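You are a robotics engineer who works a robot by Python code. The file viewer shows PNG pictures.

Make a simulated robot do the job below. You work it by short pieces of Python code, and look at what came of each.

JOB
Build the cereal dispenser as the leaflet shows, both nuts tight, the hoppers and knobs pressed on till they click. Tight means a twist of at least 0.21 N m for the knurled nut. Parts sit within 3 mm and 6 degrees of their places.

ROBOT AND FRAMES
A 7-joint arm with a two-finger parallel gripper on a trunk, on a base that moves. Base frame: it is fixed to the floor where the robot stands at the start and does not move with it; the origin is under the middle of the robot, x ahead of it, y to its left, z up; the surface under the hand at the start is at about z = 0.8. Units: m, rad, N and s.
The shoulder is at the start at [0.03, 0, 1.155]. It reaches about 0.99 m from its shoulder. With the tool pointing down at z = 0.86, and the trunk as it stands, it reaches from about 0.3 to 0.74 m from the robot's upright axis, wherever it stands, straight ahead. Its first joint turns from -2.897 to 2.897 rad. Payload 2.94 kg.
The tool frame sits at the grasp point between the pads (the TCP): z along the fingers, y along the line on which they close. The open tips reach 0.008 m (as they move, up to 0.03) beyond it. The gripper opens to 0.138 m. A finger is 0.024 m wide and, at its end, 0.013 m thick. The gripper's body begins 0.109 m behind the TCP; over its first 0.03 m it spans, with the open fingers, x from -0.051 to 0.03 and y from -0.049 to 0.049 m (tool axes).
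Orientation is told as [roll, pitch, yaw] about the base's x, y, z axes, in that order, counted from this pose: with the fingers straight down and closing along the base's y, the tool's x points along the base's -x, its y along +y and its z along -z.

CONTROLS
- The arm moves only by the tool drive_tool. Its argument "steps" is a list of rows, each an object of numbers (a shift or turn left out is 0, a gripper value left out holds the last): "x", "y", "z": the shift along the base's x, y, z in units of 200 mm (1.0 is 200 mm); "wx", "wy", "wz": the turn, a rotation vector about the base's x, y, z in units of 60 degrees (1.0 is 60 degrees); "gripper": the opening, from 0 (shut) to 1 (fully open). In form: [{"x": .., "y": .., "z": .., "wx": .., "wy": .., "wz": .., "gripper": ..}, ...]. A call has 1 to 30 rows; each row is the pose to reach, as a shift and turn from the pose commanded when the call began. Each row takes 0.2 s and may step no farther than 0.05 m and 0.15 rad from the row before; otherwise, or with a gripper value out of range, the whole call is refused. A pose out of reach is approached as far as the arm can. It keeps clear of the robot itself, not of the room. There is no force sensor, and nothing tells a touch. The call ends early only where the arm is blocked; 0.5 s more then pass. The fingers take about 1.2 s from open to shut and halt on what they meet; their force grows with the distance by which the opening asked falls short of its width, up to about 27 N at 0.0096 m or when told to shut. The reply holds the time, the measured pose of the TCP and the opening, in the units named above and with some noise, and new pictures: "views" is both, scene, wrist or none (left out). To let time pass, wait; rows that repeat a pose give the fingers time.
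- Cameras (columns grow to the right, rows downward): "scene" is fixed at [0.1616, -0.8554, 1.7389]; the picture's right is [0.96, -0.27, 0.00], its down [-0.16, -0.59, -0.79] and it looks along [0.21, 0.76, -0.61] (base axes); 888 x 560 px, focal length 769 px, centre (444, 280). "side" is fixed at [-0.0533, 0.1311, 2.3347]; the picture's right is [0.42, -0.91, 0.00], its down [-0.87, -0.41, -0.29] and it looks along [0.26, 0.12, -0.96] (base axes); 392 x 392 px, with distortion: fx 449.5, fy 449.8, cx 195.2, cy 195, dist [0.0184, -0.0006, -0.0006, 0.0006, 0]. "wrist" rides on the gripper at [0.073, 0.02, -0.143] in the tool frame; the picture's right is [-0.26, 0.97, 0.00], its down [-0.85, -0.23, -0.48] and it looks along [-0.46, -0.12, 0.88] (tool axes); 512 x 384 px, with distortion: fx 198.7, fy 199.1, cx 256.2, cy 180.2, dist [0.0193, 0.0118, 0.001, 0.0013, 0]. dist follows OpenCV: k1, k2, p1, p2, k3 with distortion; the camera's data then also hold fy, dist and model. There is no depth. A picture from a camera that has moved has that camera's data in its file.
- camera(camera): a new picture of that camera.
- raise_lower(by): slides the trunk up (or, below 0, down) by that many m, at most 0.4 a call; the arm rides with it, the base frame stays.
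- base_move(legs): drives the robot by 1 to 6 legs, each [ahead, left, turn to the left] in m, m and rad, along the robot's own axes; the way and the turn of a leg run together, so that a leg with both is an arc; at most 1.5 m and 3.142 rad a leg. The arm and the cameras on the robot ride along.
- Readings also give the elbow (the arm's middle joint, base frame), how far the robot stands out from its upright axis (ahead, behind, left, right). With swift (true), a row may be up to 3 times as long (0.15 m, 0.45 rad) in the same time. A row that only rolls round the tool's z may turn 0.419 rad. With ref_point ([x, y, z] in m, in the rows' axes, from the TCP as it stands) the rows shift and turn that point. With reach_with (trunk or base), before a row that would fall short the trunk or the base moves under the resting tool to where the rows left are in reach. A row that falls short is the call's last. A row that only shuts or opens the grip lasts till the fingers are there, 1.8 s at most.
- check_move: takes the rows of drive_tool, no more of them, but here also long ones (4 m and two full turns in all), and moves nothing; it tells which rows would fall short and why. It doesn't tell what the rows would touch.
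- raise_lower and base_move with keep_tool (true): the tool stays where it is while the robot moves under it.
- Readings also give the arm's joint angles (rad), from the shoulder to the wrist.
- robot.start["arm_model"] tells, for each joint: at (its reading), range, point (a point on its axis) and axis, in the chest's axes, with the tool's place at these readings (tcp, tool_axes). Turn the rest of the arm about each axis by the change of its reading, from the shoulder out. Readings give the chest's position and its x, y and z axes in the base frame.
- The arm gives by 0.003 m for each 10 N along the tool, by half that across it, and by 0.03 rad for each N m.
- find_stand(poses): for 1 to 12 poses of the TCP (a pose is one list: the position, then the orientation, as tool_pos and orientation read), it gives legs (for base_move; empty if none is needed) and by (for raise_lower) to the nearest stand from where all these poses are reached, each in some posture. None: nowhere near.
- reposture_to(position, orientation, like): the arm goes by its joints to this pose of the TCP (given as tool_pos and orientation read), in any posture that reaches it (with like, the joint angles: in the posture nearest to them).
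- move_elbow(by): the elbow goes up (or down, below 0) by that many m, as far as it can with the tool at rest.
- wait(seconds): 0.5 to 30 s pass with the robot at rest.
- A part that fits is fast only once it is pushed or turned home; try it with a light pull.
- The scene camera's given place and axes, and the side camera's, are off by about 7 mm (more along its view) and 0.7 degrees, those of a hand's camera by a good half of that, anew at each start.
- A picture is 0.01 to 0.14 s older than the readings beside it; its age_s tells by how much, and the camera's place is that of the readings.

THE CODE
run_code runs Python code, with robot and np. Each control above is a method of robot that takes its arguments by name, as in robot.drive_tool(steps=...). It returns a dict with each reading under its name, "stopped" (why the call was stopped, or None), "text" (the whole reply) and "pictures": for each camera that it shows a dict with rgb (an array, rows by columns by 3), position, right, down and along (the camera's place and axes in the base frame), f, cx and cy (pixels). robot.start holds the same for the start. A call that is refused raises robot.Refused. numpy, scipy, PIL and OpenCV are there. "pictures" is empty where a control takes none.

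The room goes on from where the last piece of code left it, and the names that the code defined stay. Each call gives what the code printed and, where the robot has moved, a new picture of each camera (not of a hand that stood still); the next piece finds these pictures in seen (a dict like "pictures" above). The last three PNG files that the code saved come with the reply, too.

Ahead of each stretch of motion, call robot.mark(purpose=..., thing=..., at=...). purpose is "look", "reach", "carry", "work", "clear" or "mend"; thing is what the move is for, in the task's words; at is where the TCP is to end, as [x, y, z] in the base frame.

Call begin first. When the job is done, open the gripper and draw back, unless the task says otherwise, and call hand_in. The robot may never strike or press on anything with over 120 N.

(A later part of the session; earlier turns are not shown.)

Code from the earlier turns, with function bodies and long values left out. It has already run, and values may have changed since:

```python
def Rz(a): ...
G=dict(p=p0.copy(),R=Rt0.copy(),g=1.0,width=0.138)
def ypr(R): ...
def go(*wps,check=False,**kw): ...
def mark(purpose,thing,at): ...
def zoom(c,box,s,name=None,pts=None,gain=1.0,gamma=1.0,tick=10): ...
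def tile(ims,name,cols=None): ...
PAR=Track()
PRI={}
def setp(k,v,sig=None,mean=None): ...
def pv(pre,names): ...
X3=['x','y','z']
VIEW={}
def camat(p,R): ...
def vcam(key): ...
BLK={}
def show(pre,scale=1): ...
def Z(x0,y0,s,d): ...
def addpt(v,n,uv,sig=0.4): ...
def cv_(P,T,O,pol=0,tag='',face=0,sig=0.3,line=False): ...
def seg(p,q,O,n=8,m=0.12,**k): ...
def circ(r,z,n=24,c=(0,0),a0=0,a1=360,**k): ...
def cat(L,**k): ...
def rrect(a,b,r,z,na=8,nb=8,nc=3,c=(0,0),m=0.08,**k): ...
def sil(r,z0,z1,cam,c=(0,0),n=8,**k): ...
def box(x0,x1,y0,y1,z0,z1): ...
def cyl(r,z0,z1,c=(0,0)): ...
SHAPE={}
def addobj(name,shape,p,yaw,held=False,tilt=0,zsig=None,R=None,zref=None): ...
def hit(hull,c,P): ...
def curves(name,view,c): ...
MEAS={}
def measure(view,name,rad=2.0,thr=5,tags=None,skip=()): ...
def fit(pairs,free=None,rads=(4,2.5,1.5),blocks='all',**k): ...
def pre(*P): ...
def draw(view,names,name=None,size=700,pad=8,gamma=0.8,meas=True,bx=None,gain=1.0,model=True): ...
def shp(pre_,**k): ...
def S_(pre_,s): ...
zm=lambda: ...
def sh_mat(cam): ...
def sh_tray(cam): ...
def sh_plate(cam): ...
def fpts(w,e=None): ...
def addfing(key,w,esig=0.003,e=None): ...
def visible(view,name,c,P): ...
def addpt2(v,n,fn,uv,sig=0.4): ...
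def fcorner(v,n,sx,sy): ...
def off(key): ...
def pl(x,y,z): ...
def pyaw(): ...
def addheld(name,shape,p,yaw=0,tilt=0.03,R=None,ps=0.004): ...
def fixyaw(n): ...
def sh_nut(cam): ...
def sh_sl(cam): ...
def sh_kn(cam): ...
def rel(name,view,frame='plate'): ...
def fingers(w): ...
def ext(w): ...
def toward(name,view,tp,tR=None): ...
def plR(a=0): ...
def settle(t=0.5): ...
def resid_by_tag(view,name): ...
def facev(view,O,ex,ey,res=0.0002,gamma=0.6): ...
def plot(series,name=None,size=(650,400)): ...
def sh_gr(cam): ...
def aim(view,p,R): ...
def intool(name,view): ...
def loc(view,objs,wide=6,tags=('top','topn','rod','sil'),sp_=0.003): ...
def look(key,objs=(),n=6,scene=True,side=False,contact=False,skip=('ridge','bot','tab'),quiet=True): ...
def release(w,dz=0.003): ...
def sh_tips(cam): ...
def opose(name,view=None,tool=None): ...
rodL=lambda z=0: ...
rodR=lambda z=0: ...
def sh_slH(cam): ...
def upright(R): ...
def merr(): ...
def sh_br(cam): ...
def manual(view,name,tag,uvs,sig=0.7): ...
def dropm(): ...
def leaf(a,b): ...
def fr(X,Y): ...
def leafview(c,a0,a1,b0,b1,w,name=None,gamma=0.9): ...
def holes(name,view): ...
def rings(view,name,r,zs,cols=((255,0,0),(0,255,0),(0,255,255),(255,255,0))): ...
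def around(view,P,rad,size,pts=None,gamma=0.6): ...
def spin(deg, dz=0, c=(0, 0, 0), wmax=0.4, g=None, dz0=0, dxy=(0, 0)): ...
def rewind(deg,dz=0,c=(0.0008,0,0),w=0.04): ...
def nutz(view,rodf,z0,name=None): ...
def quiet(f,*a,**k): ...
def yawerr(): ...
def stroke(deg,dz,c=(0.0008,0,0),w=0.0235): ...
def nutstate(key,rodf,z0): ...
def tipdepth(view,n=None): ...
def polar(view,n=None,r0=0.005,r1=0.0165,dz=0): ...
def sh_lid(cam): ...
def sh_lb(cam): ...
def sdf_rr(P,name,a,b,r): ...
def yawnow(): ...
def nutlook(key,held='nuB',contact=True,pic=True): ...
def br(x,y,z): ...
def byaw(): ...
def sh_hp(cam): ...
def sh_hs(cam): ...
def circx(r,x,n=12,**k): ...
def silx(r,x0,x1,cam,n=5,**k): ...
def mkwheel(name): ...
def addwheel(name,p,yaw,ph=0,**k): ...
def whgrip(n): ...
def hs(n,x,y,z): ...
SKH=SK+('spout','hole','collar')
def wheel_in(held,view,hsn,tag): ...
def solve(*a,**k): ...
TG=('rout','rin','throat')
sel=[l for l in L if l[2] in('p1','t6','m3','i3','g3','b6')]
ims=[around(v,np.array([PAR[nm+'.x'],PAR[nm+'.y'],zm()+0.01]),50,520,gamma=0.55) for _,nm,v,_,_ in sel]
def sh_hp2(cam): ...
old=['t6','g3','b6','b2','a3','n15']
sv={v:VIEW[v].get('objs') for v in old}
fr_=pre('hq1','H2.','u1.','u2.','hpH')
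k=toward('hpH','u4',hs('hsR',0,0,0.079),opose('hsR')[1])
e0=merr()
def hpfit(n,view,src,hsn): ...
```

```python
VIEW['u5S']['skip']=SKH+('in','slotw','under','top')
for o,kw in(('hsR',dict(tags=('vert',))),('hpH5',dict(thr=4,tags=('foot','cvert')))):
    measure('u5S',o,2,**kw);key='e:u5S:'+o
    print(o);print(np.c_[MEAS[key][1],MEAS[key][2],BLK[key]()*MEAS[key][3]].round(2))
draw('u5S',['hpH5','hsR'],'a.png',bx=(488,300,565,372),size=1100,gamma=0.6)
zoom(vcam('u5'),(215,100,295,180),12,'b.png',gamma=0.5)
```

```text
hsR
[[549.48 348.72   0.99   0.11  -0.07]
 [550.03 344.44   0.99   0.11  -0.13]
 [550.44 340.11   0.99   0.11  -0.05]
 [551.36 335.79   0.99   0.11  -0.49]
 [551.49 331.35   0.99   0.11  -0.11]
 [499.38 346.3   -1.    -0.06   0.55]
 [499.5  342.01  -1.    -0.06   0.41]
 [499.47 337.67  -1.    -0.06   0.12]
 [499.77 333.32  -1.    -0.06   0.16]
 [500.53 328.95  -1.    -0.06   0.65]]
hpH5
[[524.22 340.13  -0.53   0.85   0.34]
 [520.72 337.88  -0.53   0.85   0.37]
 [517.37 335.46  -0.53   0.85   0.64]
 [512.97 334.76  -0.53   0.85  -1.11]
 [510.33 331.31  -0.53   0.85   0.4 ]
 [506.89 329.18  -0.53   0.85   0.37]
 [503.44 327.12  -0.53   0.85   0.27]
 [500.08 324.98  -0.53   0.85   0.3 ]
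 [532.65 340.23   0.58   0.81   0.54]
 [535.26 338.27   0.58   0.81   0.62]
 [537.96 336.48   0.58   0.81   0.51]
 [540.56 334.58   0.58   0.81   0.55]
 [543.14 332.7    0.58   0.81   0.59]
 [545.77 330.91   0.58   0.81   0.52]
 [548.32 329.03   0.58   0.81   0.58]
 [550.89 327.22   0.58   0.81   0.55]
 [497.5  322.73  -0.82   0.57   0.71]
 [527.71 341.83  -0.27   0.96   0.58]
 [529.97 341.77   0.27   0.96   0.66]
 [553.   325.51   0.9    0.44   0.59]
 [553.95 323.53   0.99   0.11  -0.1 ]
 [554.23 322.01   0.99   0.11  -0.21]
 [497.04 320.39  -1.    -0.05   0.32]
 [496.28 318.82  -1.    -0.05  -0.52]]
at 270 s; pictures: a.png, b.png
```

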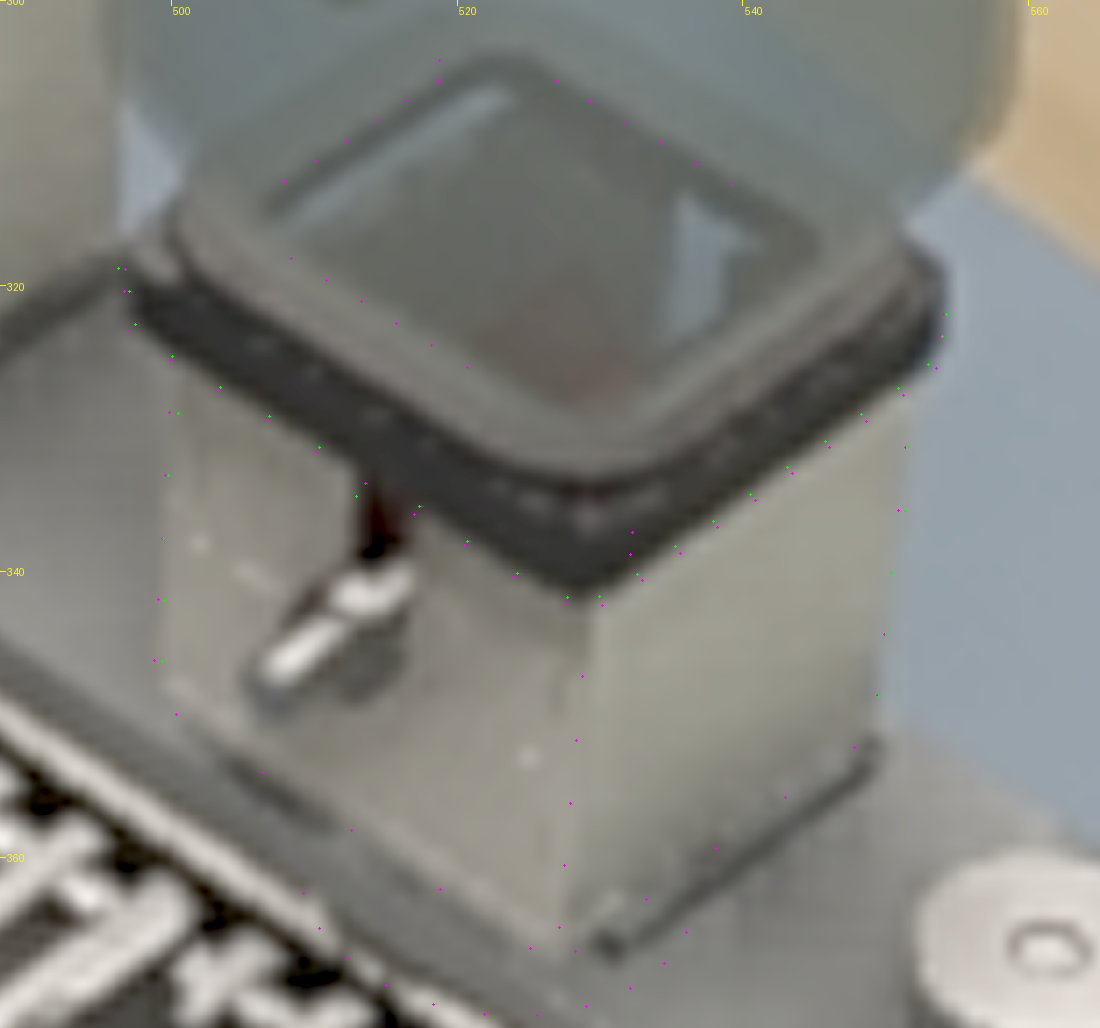

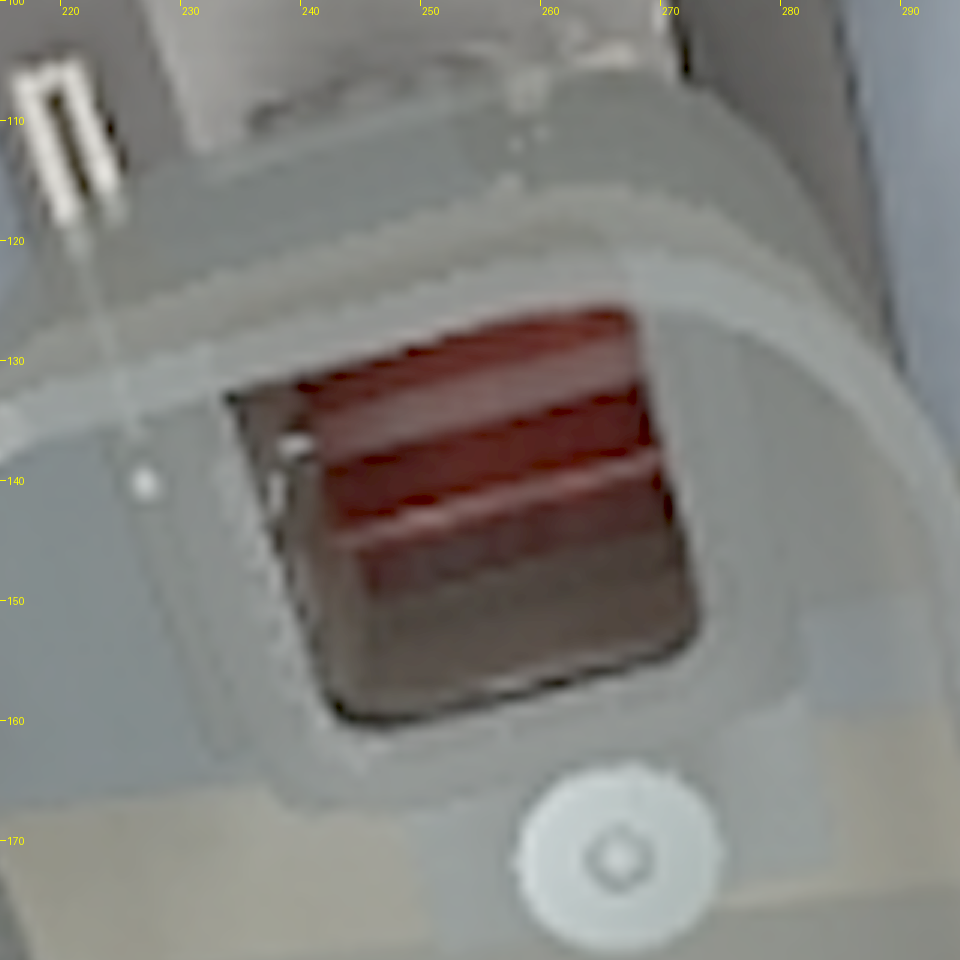

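```python
mark('mend','hopper',G['p'])
d=plR()@np.array([0.0007,-0.0002,0])
go(dict(p=G['p']+[0,0,0.0052]+d*0.3),dict(p=G['p']+[0,0,0.0055]+d),v=0.02,blend=0.001)
print(merr())
look('u6',['plate'],skip=SKH,contact=True)
loc('u6',['plate','hsL','kn1','kn2'],wide=3,tags=('top','topn'))
hpfit('hpH6','u6','hpH5','hsR')
def scn(view,n,hsn):
    v=view+'S';VIEW[v]['skip']=SKH+('in','slotw','under','top');out=[]
    for o,kw in((hsn,dict(tags=('vert',))),(n,dict(thr=4,tags=('foot','cvert')))):
        measure(v,o,2,**kw);key='e:%s:%s'%(v,o);N=MEAS[key][2];r=BLK[key]()*MEAS[key][3];w=np.ones(len(r))
        for _ in range(6):
            A=np.c_[N,np.ones(len(r))] if o==hsn else np.c_[N,0*r]
            s=np.linalg.lstsq(np.vstack([A*w[:,None],np.eye(3)*0.05]),np.r_[-r*w,0,0,0],rcond=None)[0];w=1/np.sqrt(1+((A@s+r)/0.2)**2)
        out.append(s[:2].round(2));BLK.pop(key)
    print('scene px offsets (seen - model): housing',out[0][0],'hopper',out[1])
scn('u5','hpH5','hsR');scn('u6','hpH6','hsR')
```

```text
t 270.6 stop None | p [ 0.5191 -0.0247  1.0889] ypr [-61.49  -0.11  -0.84] | err mm [-0.4  1.4  0.3] deg [ 0.22  0.29 -0.15] | w 0.078 | q [-0.052, 0.679, -0.614, 1.253, 0.372, 1.332, 0.527] chest z 1.1536
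[-0.0347  1.3051  0.7597]
u6 mean err [-0.   1.3  0.8] [ 0.23  0.21 -0.1 ]
u6/plate:40,0.13
u6/plate:94,0.15 u6/hsL:66,0.11 u6/kn1:10,0.07 u6/kn2:12,0.06
u6. x=0.0008(0.0001) y=0.0000(0.0001) z=-0.0008(0.0002) a=-0.0006(0.0008) b=0.0021(0.0006) c=0.0011(0.0008)
u6/hpH6:87,0.10
hpH6. x=0.0001(0.0002) y=0.0009(0.0001) z=0.1042(0.0001) c=1.5669(0.0038) a=0.0109(0.0013) b=0.0048(0.0017)
rel (array([ 0.0062, -0.0537,  0.1621]), array([0.0076, 0.2695, 0.3771])) (array([ 0.0071, -0.0558,  0.0814]), array([-0.1377,  0.    ,  0.    ]))
scene px offsets (seen - model): housing 0.26 hopper [-0.16 -0.57]
scene px offsets (seen - model): housing 0.05 hopper [-0.35 -0.38]
at 271 s; pictures: scene, wrist, side, a.png
```

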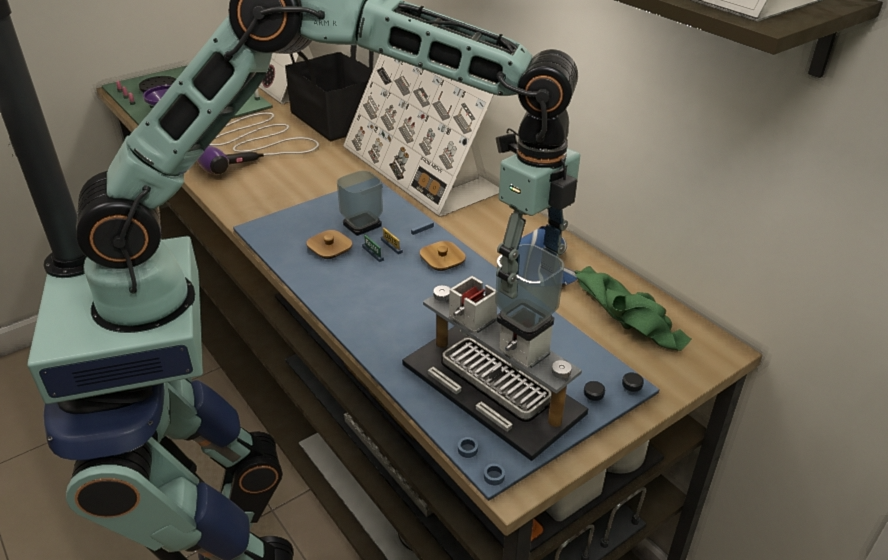

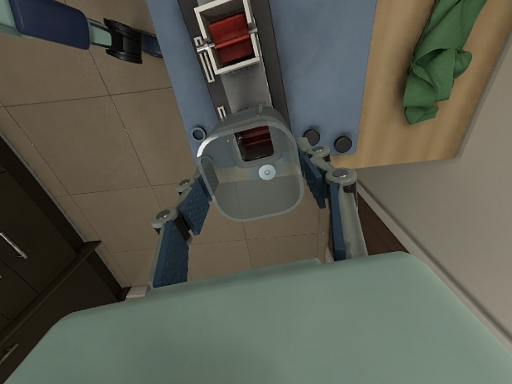

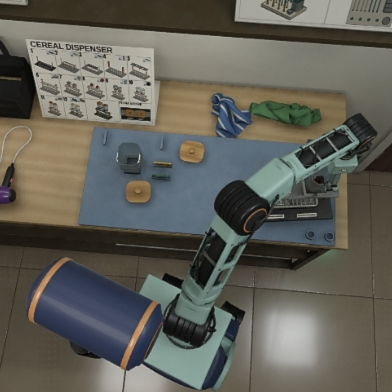

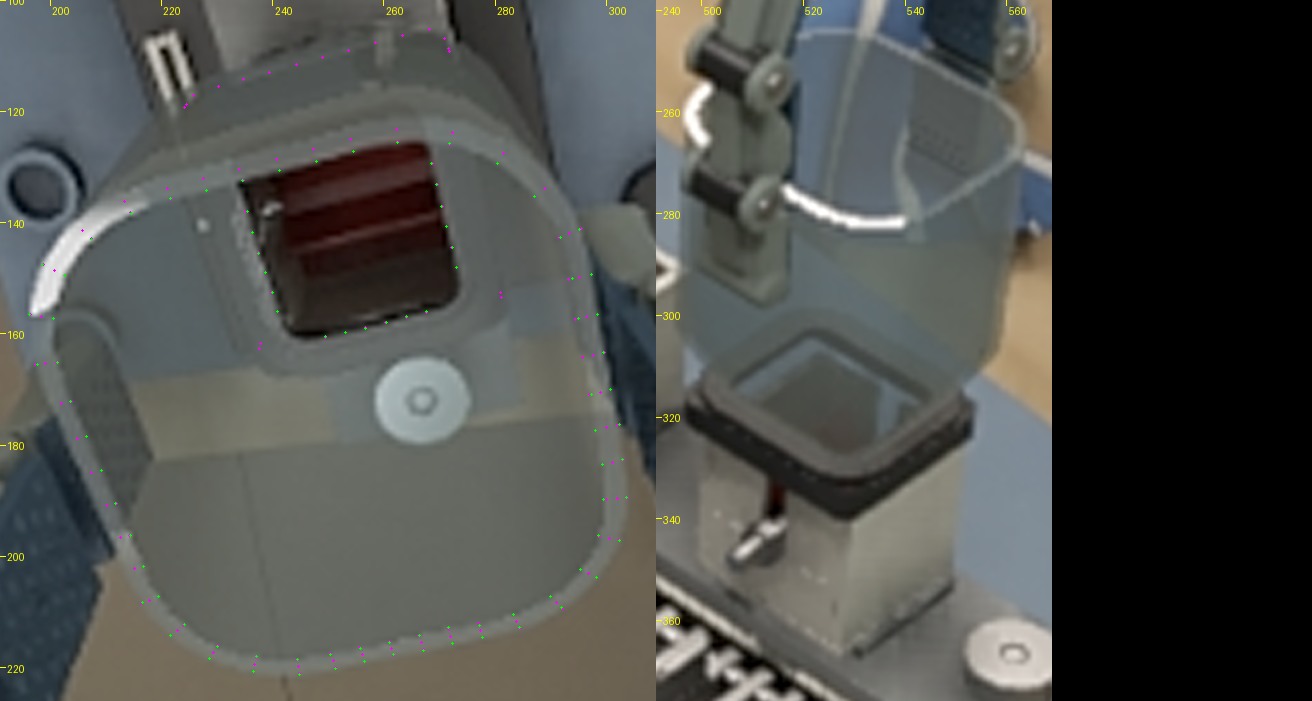

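```python
d=plR()@np.array([0.0011,-0.0023,0])
go(dict(p=G['p']+d),v=0.02)
look('u7',['plate'],skip=SKH,contact=True)
loc('u7',['plate','hsL','kn1','kn2'],wide=3,tags=('top','topn'))
hpfit('hpH7','u7','hpH6','hsR');scn('u7','hpH7','hsR')
```

```text
t 271.2 stop None | p [ 0.5218 -0.0269  1.0878] ypr [-61.48  -0.03  -0.89] | err mm [ 0.2  0.7 -0.8] deg [ 0.14  0.3  -0.13] | w 0.078 | q [-0.045, 0.688, -0.613, 1.239, 0.374, 1.337, 0.525] chest z 1.1536
u7 mean err [ 0.6  0.1 -0.1] [ 0.18  0.23 -0.09]
u7/plate:39,0.13
u7/plate:103,0.17 u7/hsL:53,0.18 u7/kn1:11,0.36 u7/kn2:13,0.28
u7. x=-0.0007(0.0002) y=0.0031(0.0002) z=-0.0001(0.0003) a=-0.0045(0.0009) b=-0.0004(0.0006) c=0.0012(0.0008)
u7/hpH7:87,0.10
hpH7. x=0.0000(0.0002) y=0.0008(0.0001) z=0.1042(0.0001) c=1.5679(0.0038) a=0.0107(0.0013) b=0.0040(0.0017)
rel (array([ 0.0074, -0.0547,  0.162 ]), array([0.0808, 0.3008, 0.025 ])) (array([ 0.0071, -0.0558,  0.0814]), array([-0.1377,  0.    ,  0.    ]))
scene px offsets (seen - model): housing 0.11 hopper [0.6  0.52]
at 271 s; pictures: scene, wrist, side, a.png
```

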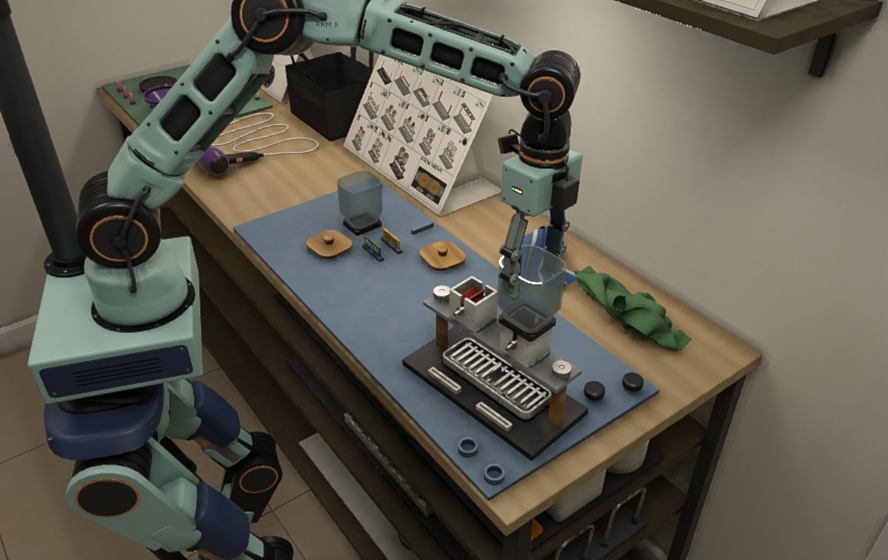

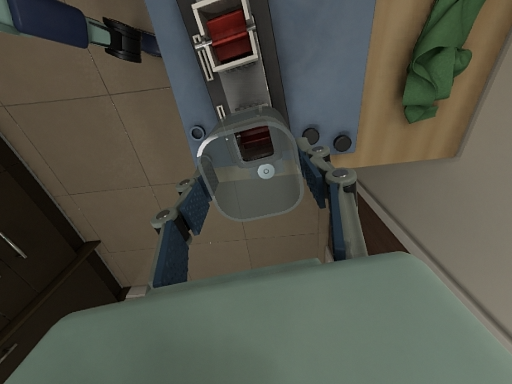

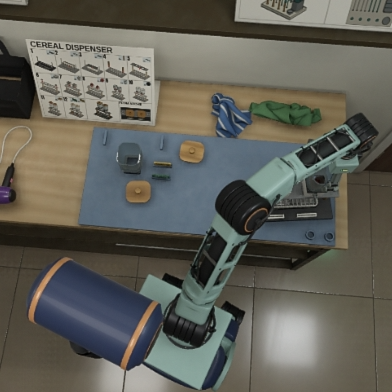

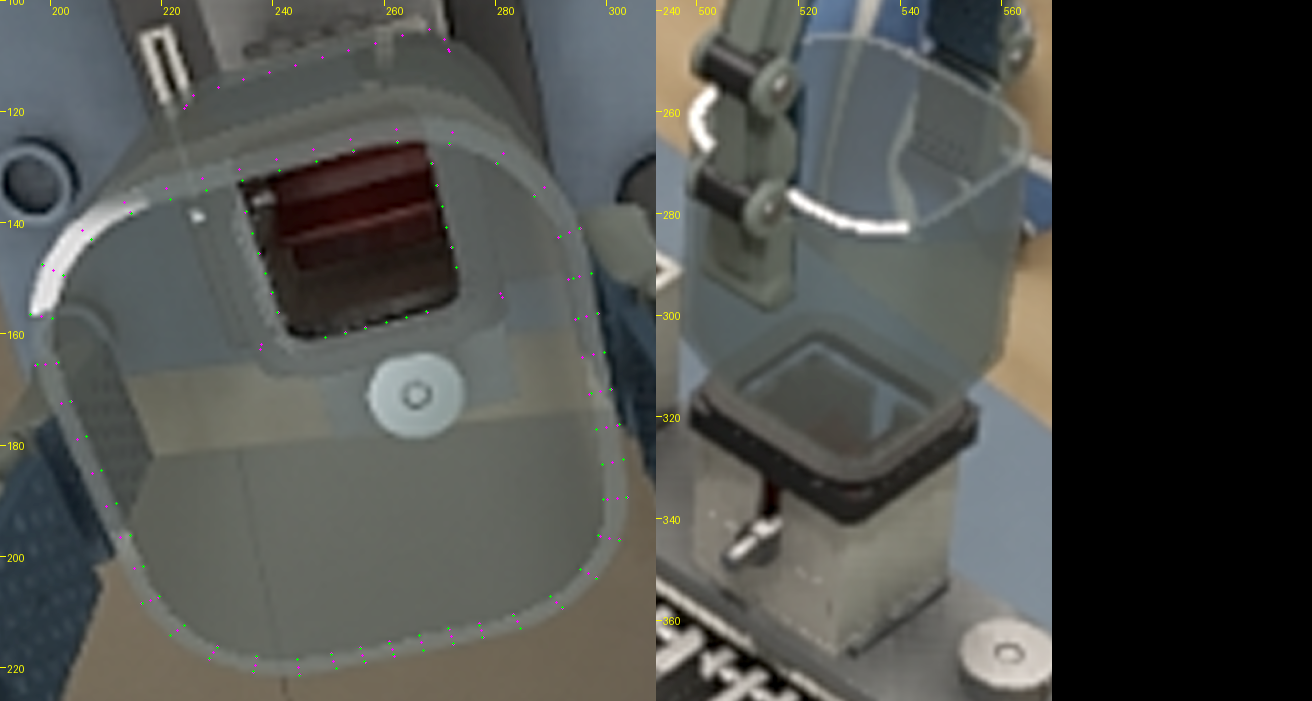

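```python
def loc2(view,objs,init=None,rads=(2,1.5,1.0),**k):
    if init:
        for a in 'xyzabc':dict.__setitem__(PAR,view+'.'+a,PAR[init+'.'+a])
    for o in objs:BLK.pop('e:%s:%s'%(view,o),None)
    for a in 'xyz':PRI[view+'.'+a]=(0,0.002)
    fit([(view,o) for o in objs],free=pre(view+'.'),rads=rads,blocks='all',**k);show(view+'.')
for v in('u4','u5','u6','u7'):
    BLK.pop('e:%s:brP'%v,None)
    VIEW[v]['skip']=SKH+('under','vert','slotw')
    for o in('kn1','kn2'):BLK.pop('e:%s:%s'%(v,o),None)
    loc2(v,['plate','hsL','nuPR'],init='u6' if v=='u7' else None)
for v,n in(('u4','hpH'),('u5','hpH5'),('u6','hpH6'),('u7','hpH7')):
    print(v,rel(n,v))
    if v!='u4':scn(v,n,'hsR')
draw('u7',['plate','hsL','nuPR'],'a.png',size=1100,bx=(170,0,310,190))
```

```text
u4/plate:105,0.13 u4/hsL:53,0.08 u4/nuPR:21,0.21
u4. x=0.0014(0.0001) y=0.0007(0.0001) z=-0.0006(0.0002) a=-0.0005(0.0008) b=0.0008(0.0006) c=0.0004(0.0008)
u5/plate:100,0.14 u5/hsL:48,0.09 u5/nuPR:24,0.20
u5. x=0.0002(0.0001) y=-0.0000(0.0001) z=-0.0011(0.0003) a=-0.0003(0.0008) b=0.0015(0.0006) c=0.0004(0.0008)
u6/plate:93,0.15 u6/hsL:51,0.09 u6/nuPR:24,0.12
u6. x=0.0008(0.0001) y=0.0000(0.0001) z=-0.0008(0.0003) a=-0.0007(0.0008) b=0.0021(0.0006) c=0.0011(0.0008)
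u7/plate:99,0.12 u7/hsL:47,0.09 u7/nuPR:24,0.16
u7. x=0.0005(0.0001) y=0.0008(0.0001) z=-0.0007(0.0003) a=-0.0001(0.0008) b=0.0023(0.0006) c=0.0008(0.0008)
u4 (array([ 0.0105, -0.0565,  0.1722]), array([-0.4062, -0.7081,  0.2174]))
u5 (array([ 0.0061, -0.0549,  0.16  ]), array([ 0.0003, -0.1163, -0.168 ]))
scene px offsets (seen - model): housing 0.26 hopper [-0.31 -0.32]
u6 (array([ 0.0062, -0.0537,  0.1622]), array([0.0083, 0.2738, 0.3731]))
scene px offsets (seen - model): housing 0.05 hopper [-0.35 -0.36]
u7 (array([ 0.0074, -0.0567,  0.1613]), array([0.0629, 0.3158, 0.3193]))
scene px offsets (seen - model): housing 0.12 hopper [-0.46 -0.5 ]
at 271 s; pictures: a.png
```

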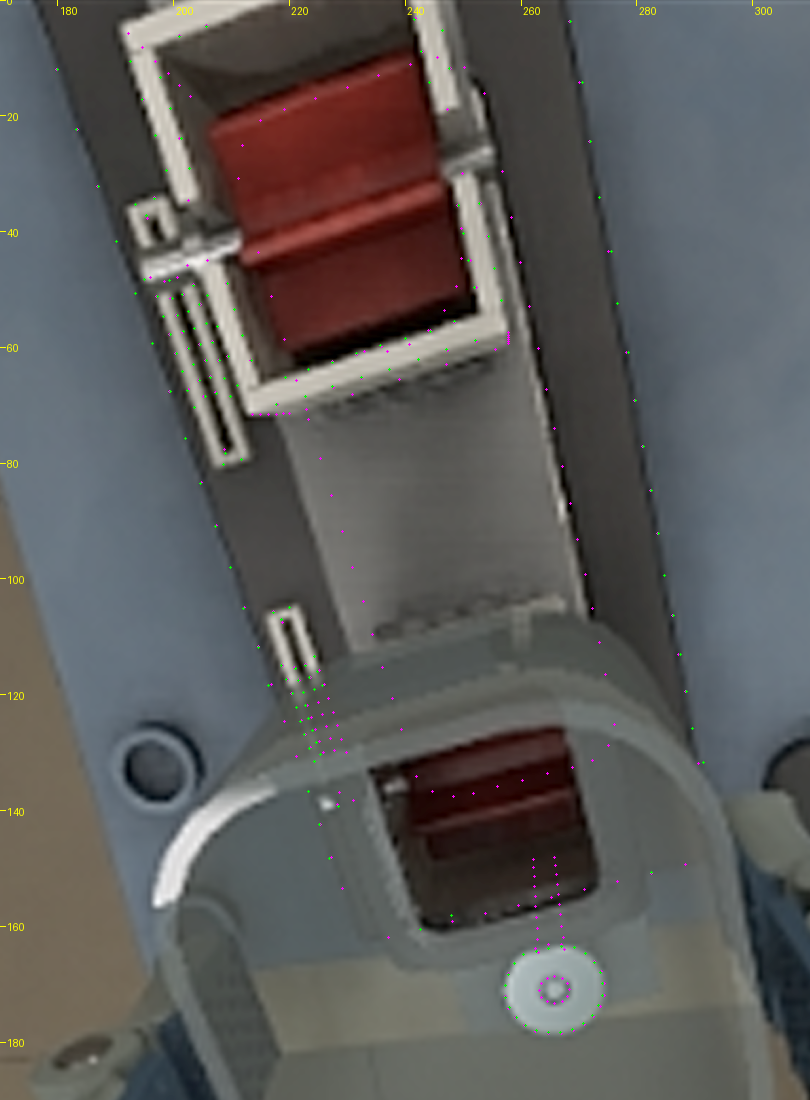

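```python
mark('work','hopper',G['p']-[0,0,0.011])
e0=merr()
go(dict(p=G['p']-[0,0,0.005]),v=0.015)
print(e0,merr())
def hplook(v,n,src,hsn,init,objs=('plate','hsL','nuPR')):
    look(v,['plate'],skip=SKH+('under','vert','slotw'),contact=True)
    loc2(v,list(objs),init=init)
    hpfit(n,v,src,hsn);scn(v,n,hsn)
hplook('u8','hpH8','hpH7','hsR','u7')
```

```text
t 271.8 stop None | p [ 0.5228 -0.0262  1.0848] ypr [-61.4   -0.07  -0.79] | err mm [1.2 1.3 1.3] deg [ 0.22  0.23 -0.05] | w 0.078 | q [-0.047, 0.691, -0.611, 1.248, 0.375, 1.325, 0.524] chest z 1.1536
[ 0.6045  0.0747 -0.1389] [0.7092 0.8708 0.9566]
u8 mean err [0.7 0.9 1. ] [ 0.19  0.16 -0.04]
u8/plate:99,0.12 u8/hsL:45,0.09 u8/nuPR:24,0.14
u8. x=0.0005(0.0001) y=-0.0000(0.0001) z=-0.0014(0.0003) a=0.0002(0.0008) b=0.0026(0.0006) c=-0.0000(0.0008)
u8/hpH8:87,0.10
hpH8. x=0.0001(0.0002) y=0.0009(0.0001) z=0.1042(0.0001) c=1.5676(0.0038) a=0.0111(0.0013) b=0.0041(0.0016)
rel (array([ 0.0075, -0.0567,  0.1568]), array([0.0437, 0.2282, 0.3344])) (array([ 0.0071, -0.0558,  0.0814]), array([-0.1377,  0.    ,  0.    ]))
scene px offsets (seen - model): housing 0.15 hopper [-0.3  -0.51]
at 272 s; pictures: scene, wrist, side, a.png
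```

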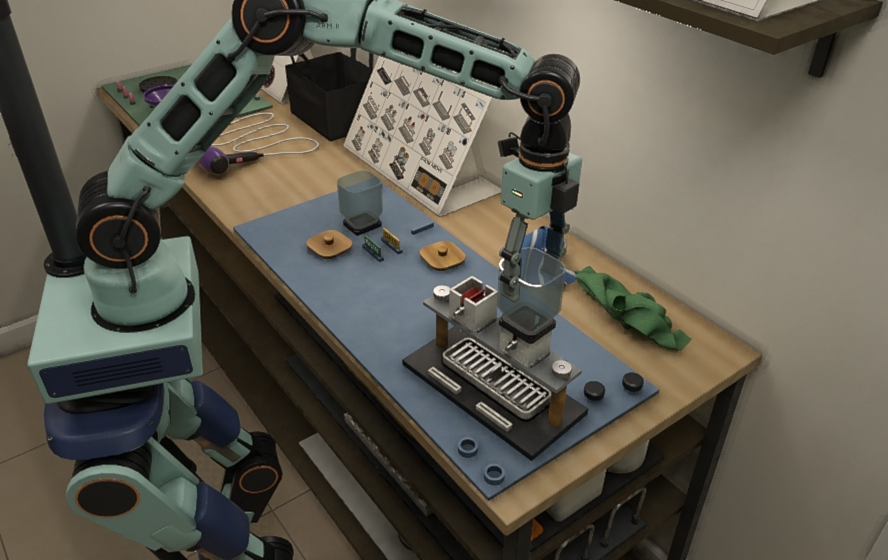

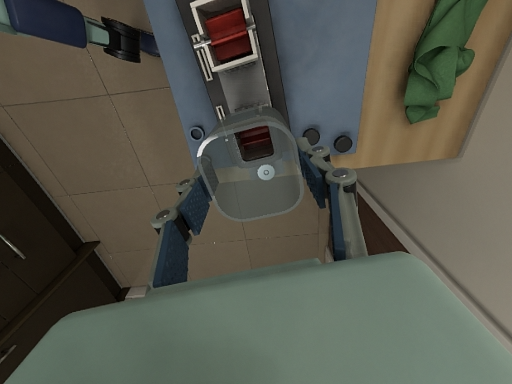

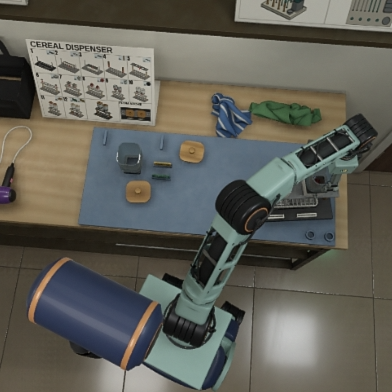

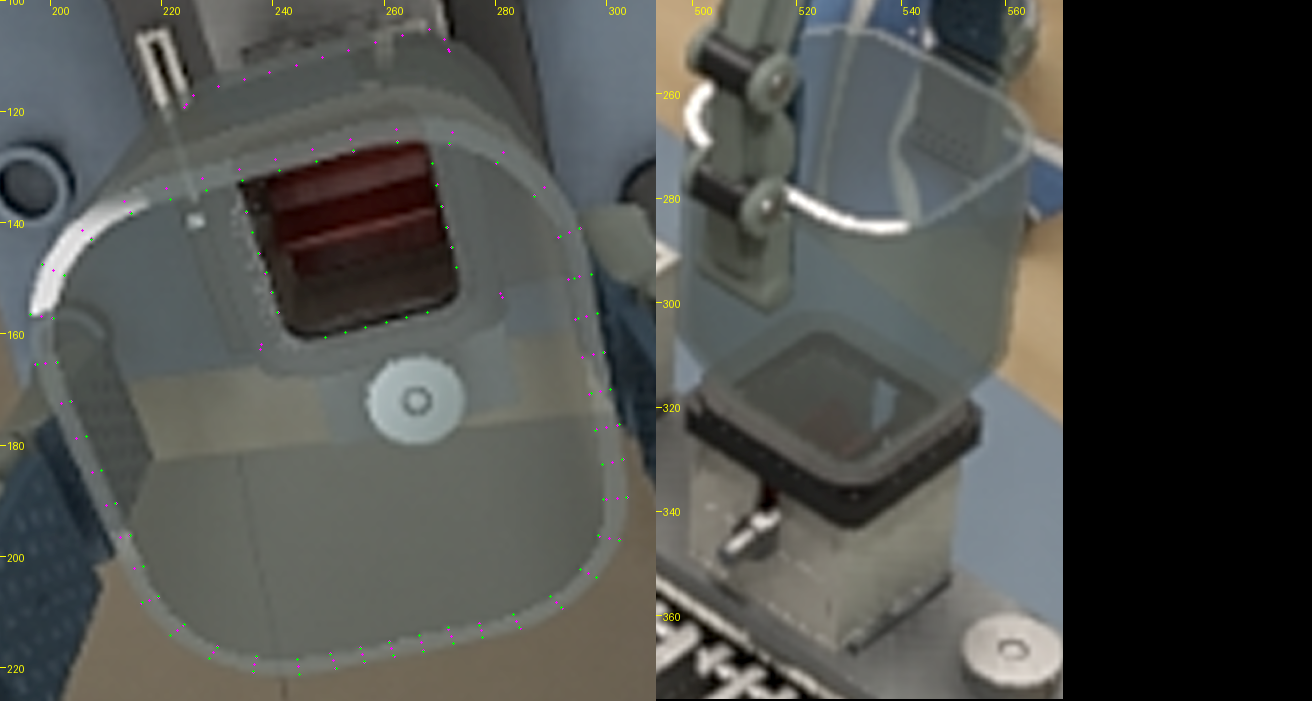

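```python
go(dict(p=G['p']-[0,0,0.013]),v=0.015)
print(merr())
hplook('u9','hpH9','hpH8','hsR','u8')
```

```text
t 273.4 stop None | p [ 0.5215 -0.0259  1.0771] ypr [-61.51   0.31  -0.4 ] | err mm [-0.1  1.6  6.6] deg [ 0.07 -0.3  -0.16] | w 0.078 | q [-0.051, 0.689, -0.609, 1.271, 0.375, 1.297, 0.522] chest z 1.1546
[-0.3903  0.6415  7.8867]
u9 mean err [-0.4  0.6  7.9] [-0.01 -0.27 -0.11]
u9/plate:101,0.13 u9/hsL:43,0.07 u9/nuPR:24,0.16
u9. x=0.0008(0.0001) y=0.0007(0.0001) z=-0.0016(0.0003) a=-0.0000(0.0008) b=0.0026(0.0006) c=0.0009(0.0008)
u9/hpH9:88,0.12
hpH9. x=0.0001(0.0002) y=0.0009(0.0001) z=0.1042(0.0001) c=1.5669(0.0037) a=0.0108(0.0014) b=0.0048(0.0017)
rel (array([ 0.0076, -0.0566,  0.1505]), array([-0.0085, -0.0235, -0.0204])) (array([ 0.0071, -0.0558,  0.0814]), array([-0.1377,  0.    ,  0.    ]))
scene px offsets (seen - model): housing 0.64 hopper [-0.09 -0.37]
at 273 s; pictures: scene, wrist, side, a.png
```

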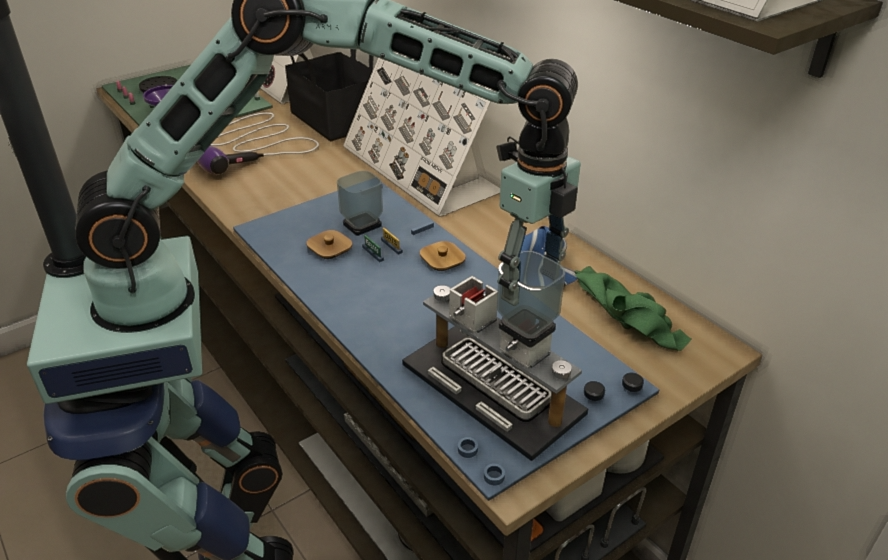

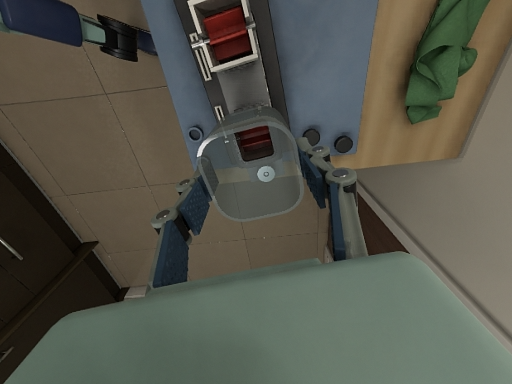

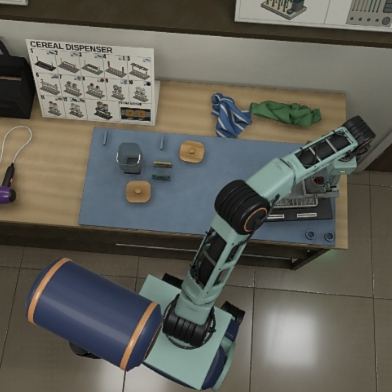

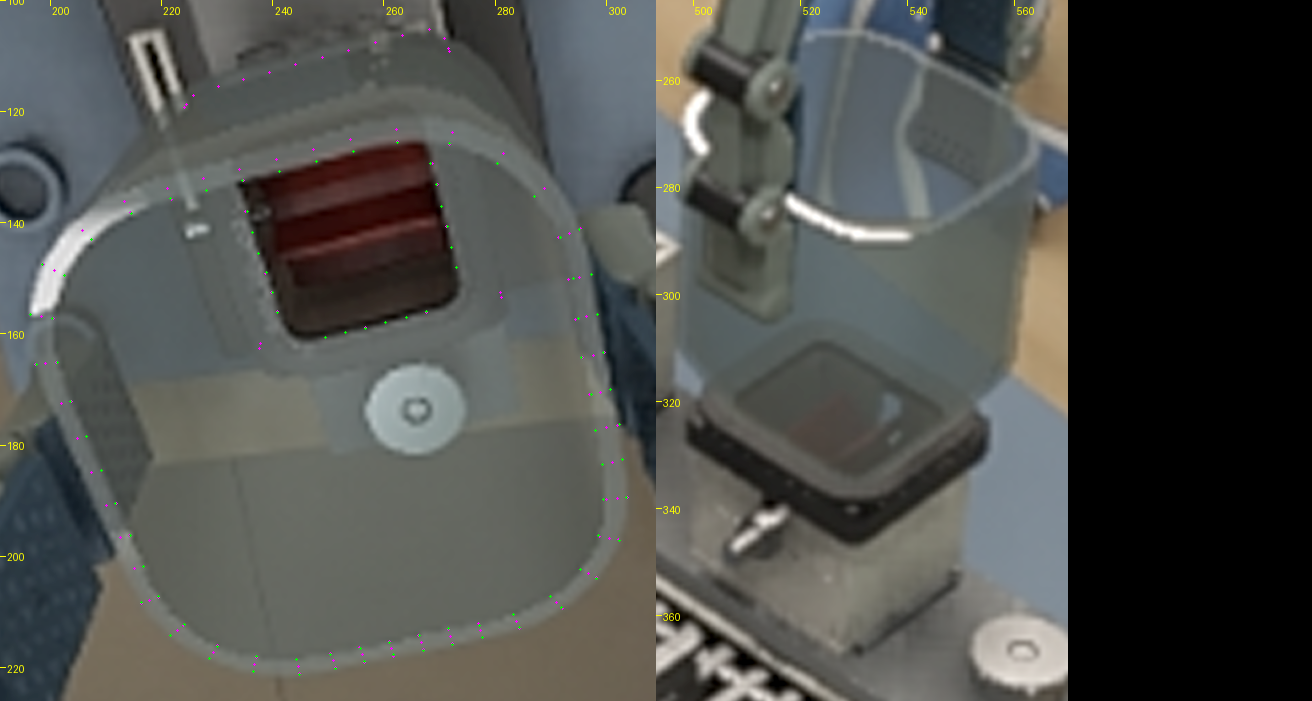

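```python
zseat=G['p'][2]+0.0065
go(dict(p=G['p']+[0,0,0.0110]),v=0.02)
print(merr())
hplook('u10','hpH10','hpH9','hsR','u9')
tile([zoom(vcam(v),(225,115,285,175),9,gamma=0.5) for v in('u9','u10')]+[zoom(vcam(v+'S'),(495,315,560,375),8.3,gamma=0.6) for v in('u9','u10')],'b.png',cols=2)
```

```text
t 274.3 stop None | p [ 0.5217 -0.0259  1.0818] ypr [-61.38   0.17  -0.65] | err mm [0.1 1.7 0.2] deg [ 0.07 -0.01 -0.03] | w 0.078 | q [-0.047, 0.688, -0.607, 1.258, 0.374, 1.312, 0.524] chest z 1.1536
[0.6614 0.9028 0.65  ]
u10 mean err [0.7 0.9 0.6] [ 0.08 -0.06 -0.04]
u10/plate:98,0.13 u10/hsL:44,0.08 u10/nuPR:24,0.14
u10. x=0.0001(0.0001) y=-0.0000(0.0001) z=-0.0011(0.0003) a=0.0004(0.0008) b=0.0033(0.0006) c=0.0001(0.0008)
u10/hpH10:87,0.09
hpH10. x=0.0001(0.0002) y=0.0009(0.0001) z=0.1042(0.0001) c=1.5679(0.0038) a=0.0114(0.0014) b=0.0047(0.0017)
rel (array([ 0.0075, -0.0568,  0.1547]), array([0.0745, 0.0997, 0.1955])) (array([ 0.0071, -0.0558,  0.0814]), array([-0.1377,  0.    ,  0.    ]))
scene px offsets (seen - model): housing 0.51 hopper [-0.26 -0.39]
at 274 s; pictures: scene, wrist, side, a.png, b.png
```

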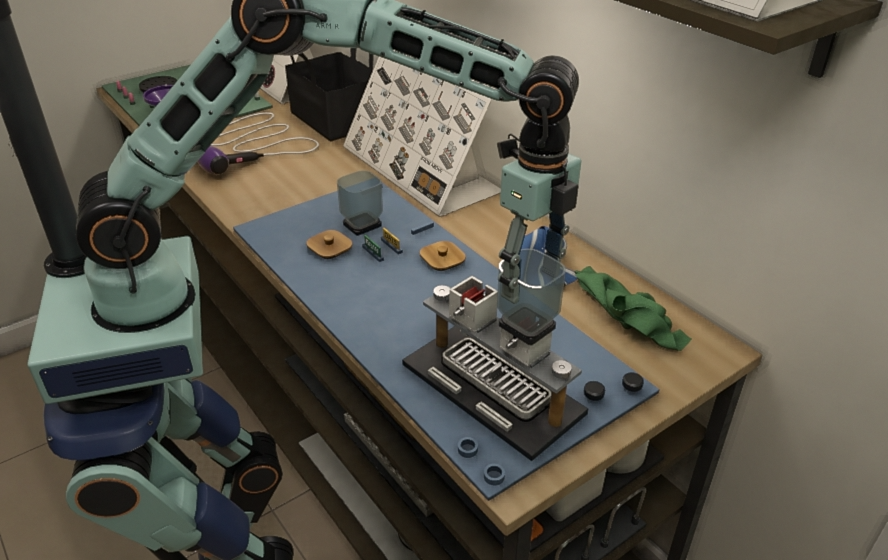

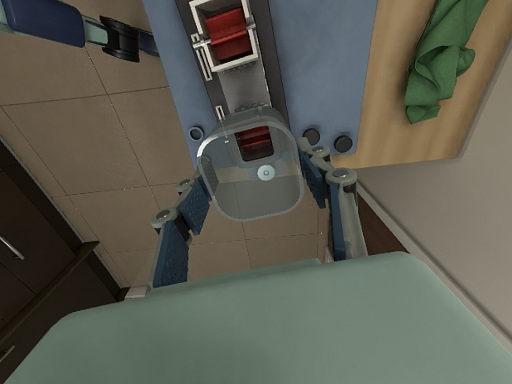

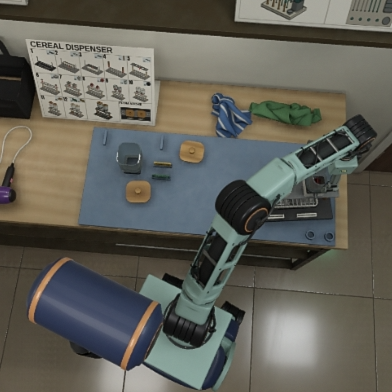

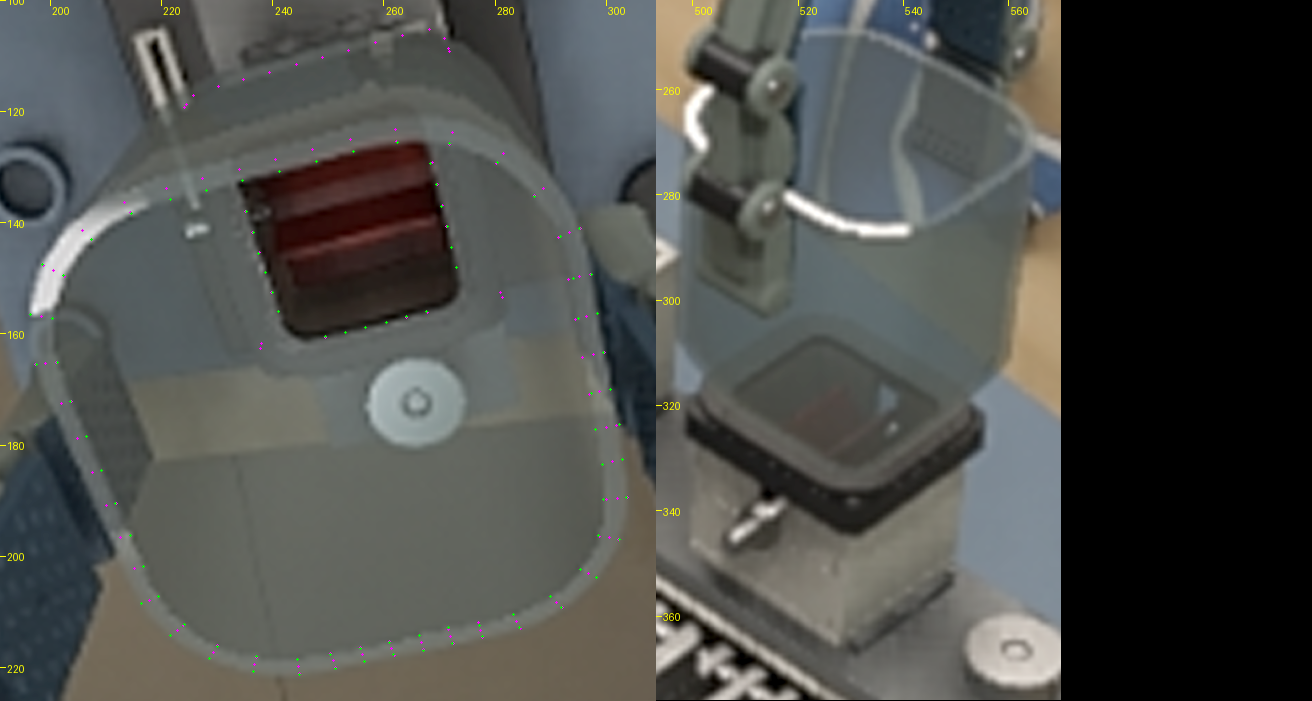

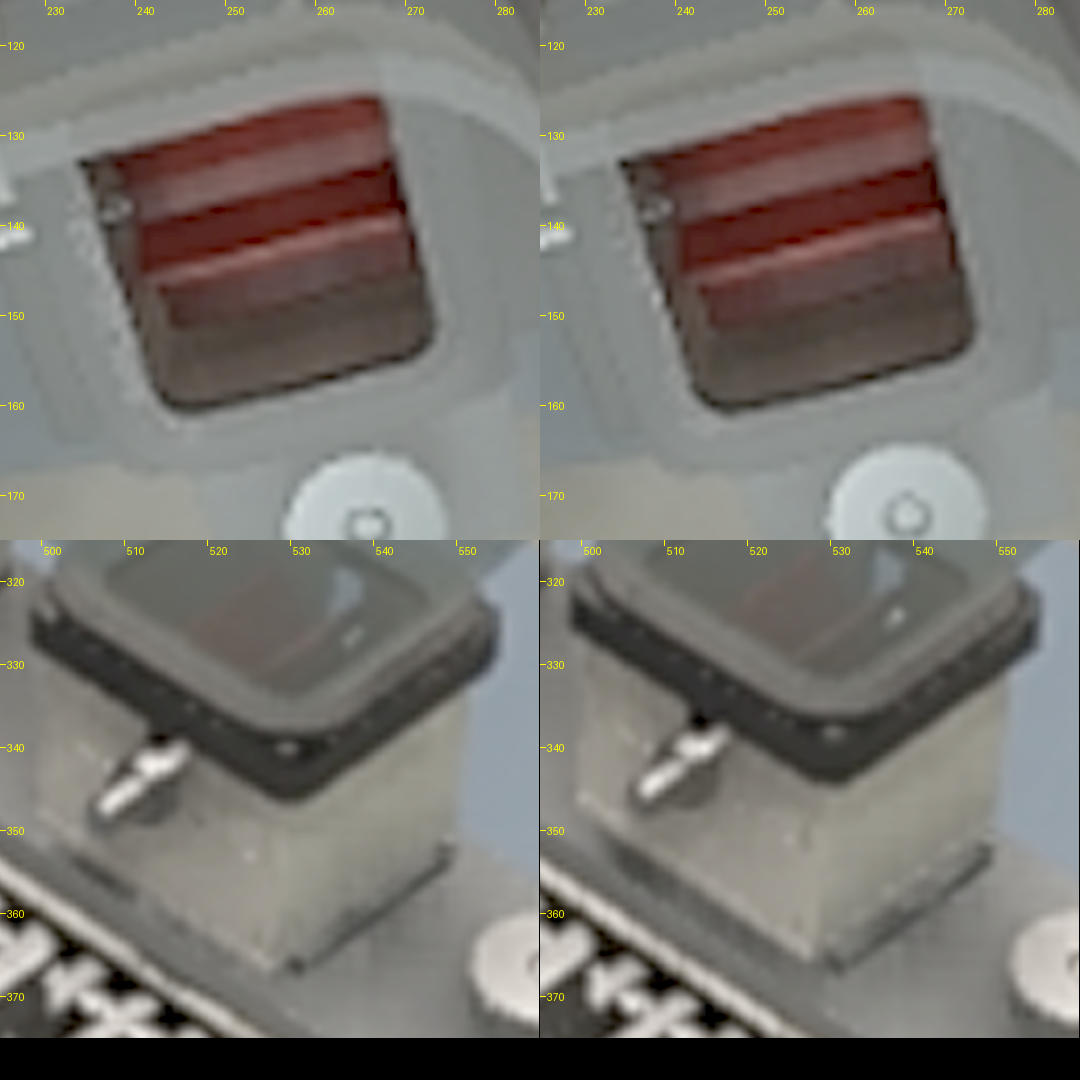

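```python
go(dict(p=G['p']-[0,0,0.0052]),v=0.02)
print(merr())
look('u11',['plate'],skip=SKH+('under','vert','slotw'),contact=True)
loc2('u11',['plate','hsL','nuPR'],init='u10');hpfit('hpH11','u11','hpH10','hsR')
p_,R_=opose('hpH11','u11');print(p_,ypr(R_))
```

```text
t 275.0 stop None | p [ 0.521  -0.0252  1.0778] ypr [-61.42   0.19  -0.76] | err mm [-0.6  2.4  1.5] deg [ 0.01  0.07 -0.07] | w 0.078 | q [-0.049, 0.689, -0.606, 1.267, 0.375, 1.3, 0.522] chest z 1.1537
[0.1612 1.6167 1.8569]
u11 mean err [0.2 1.6 1.9] [ 0.04 -0.08 -0.03]
u11/plate:97,0.10 u11/hsL:43,0.08 u11/nuPR:24,0.12
u11. x=0.0005(0.0001) y=-0.0006(0.0001) z=-0.0013(0.0003) a=0.0003(0.0008) b=0.0024(0.0006) c=-0.0002(0.0008)
u11/hpH11:88,0.10
hpH11. x=0.0002(0.0002) y=0.0009(0.0001) z=0.1042(0.0001) c=1.5673(0.0037) a=0.0110(0.0013) b=0.0051(0.0017)
rel (array([ 0.0074, -0.0567,  0.1505]), array([0.0314, 0.0913, 0.1428])) (array([ 0.0071, -0.0558,  0.0814]), array([-0.1377,  0.    ,  0.    ]))
[ 0.5219 -0.0269  0.9727] [-151.5919    0.0913  179.8572]
at 275 s; pictures: scene, wrist, side, a.png
```

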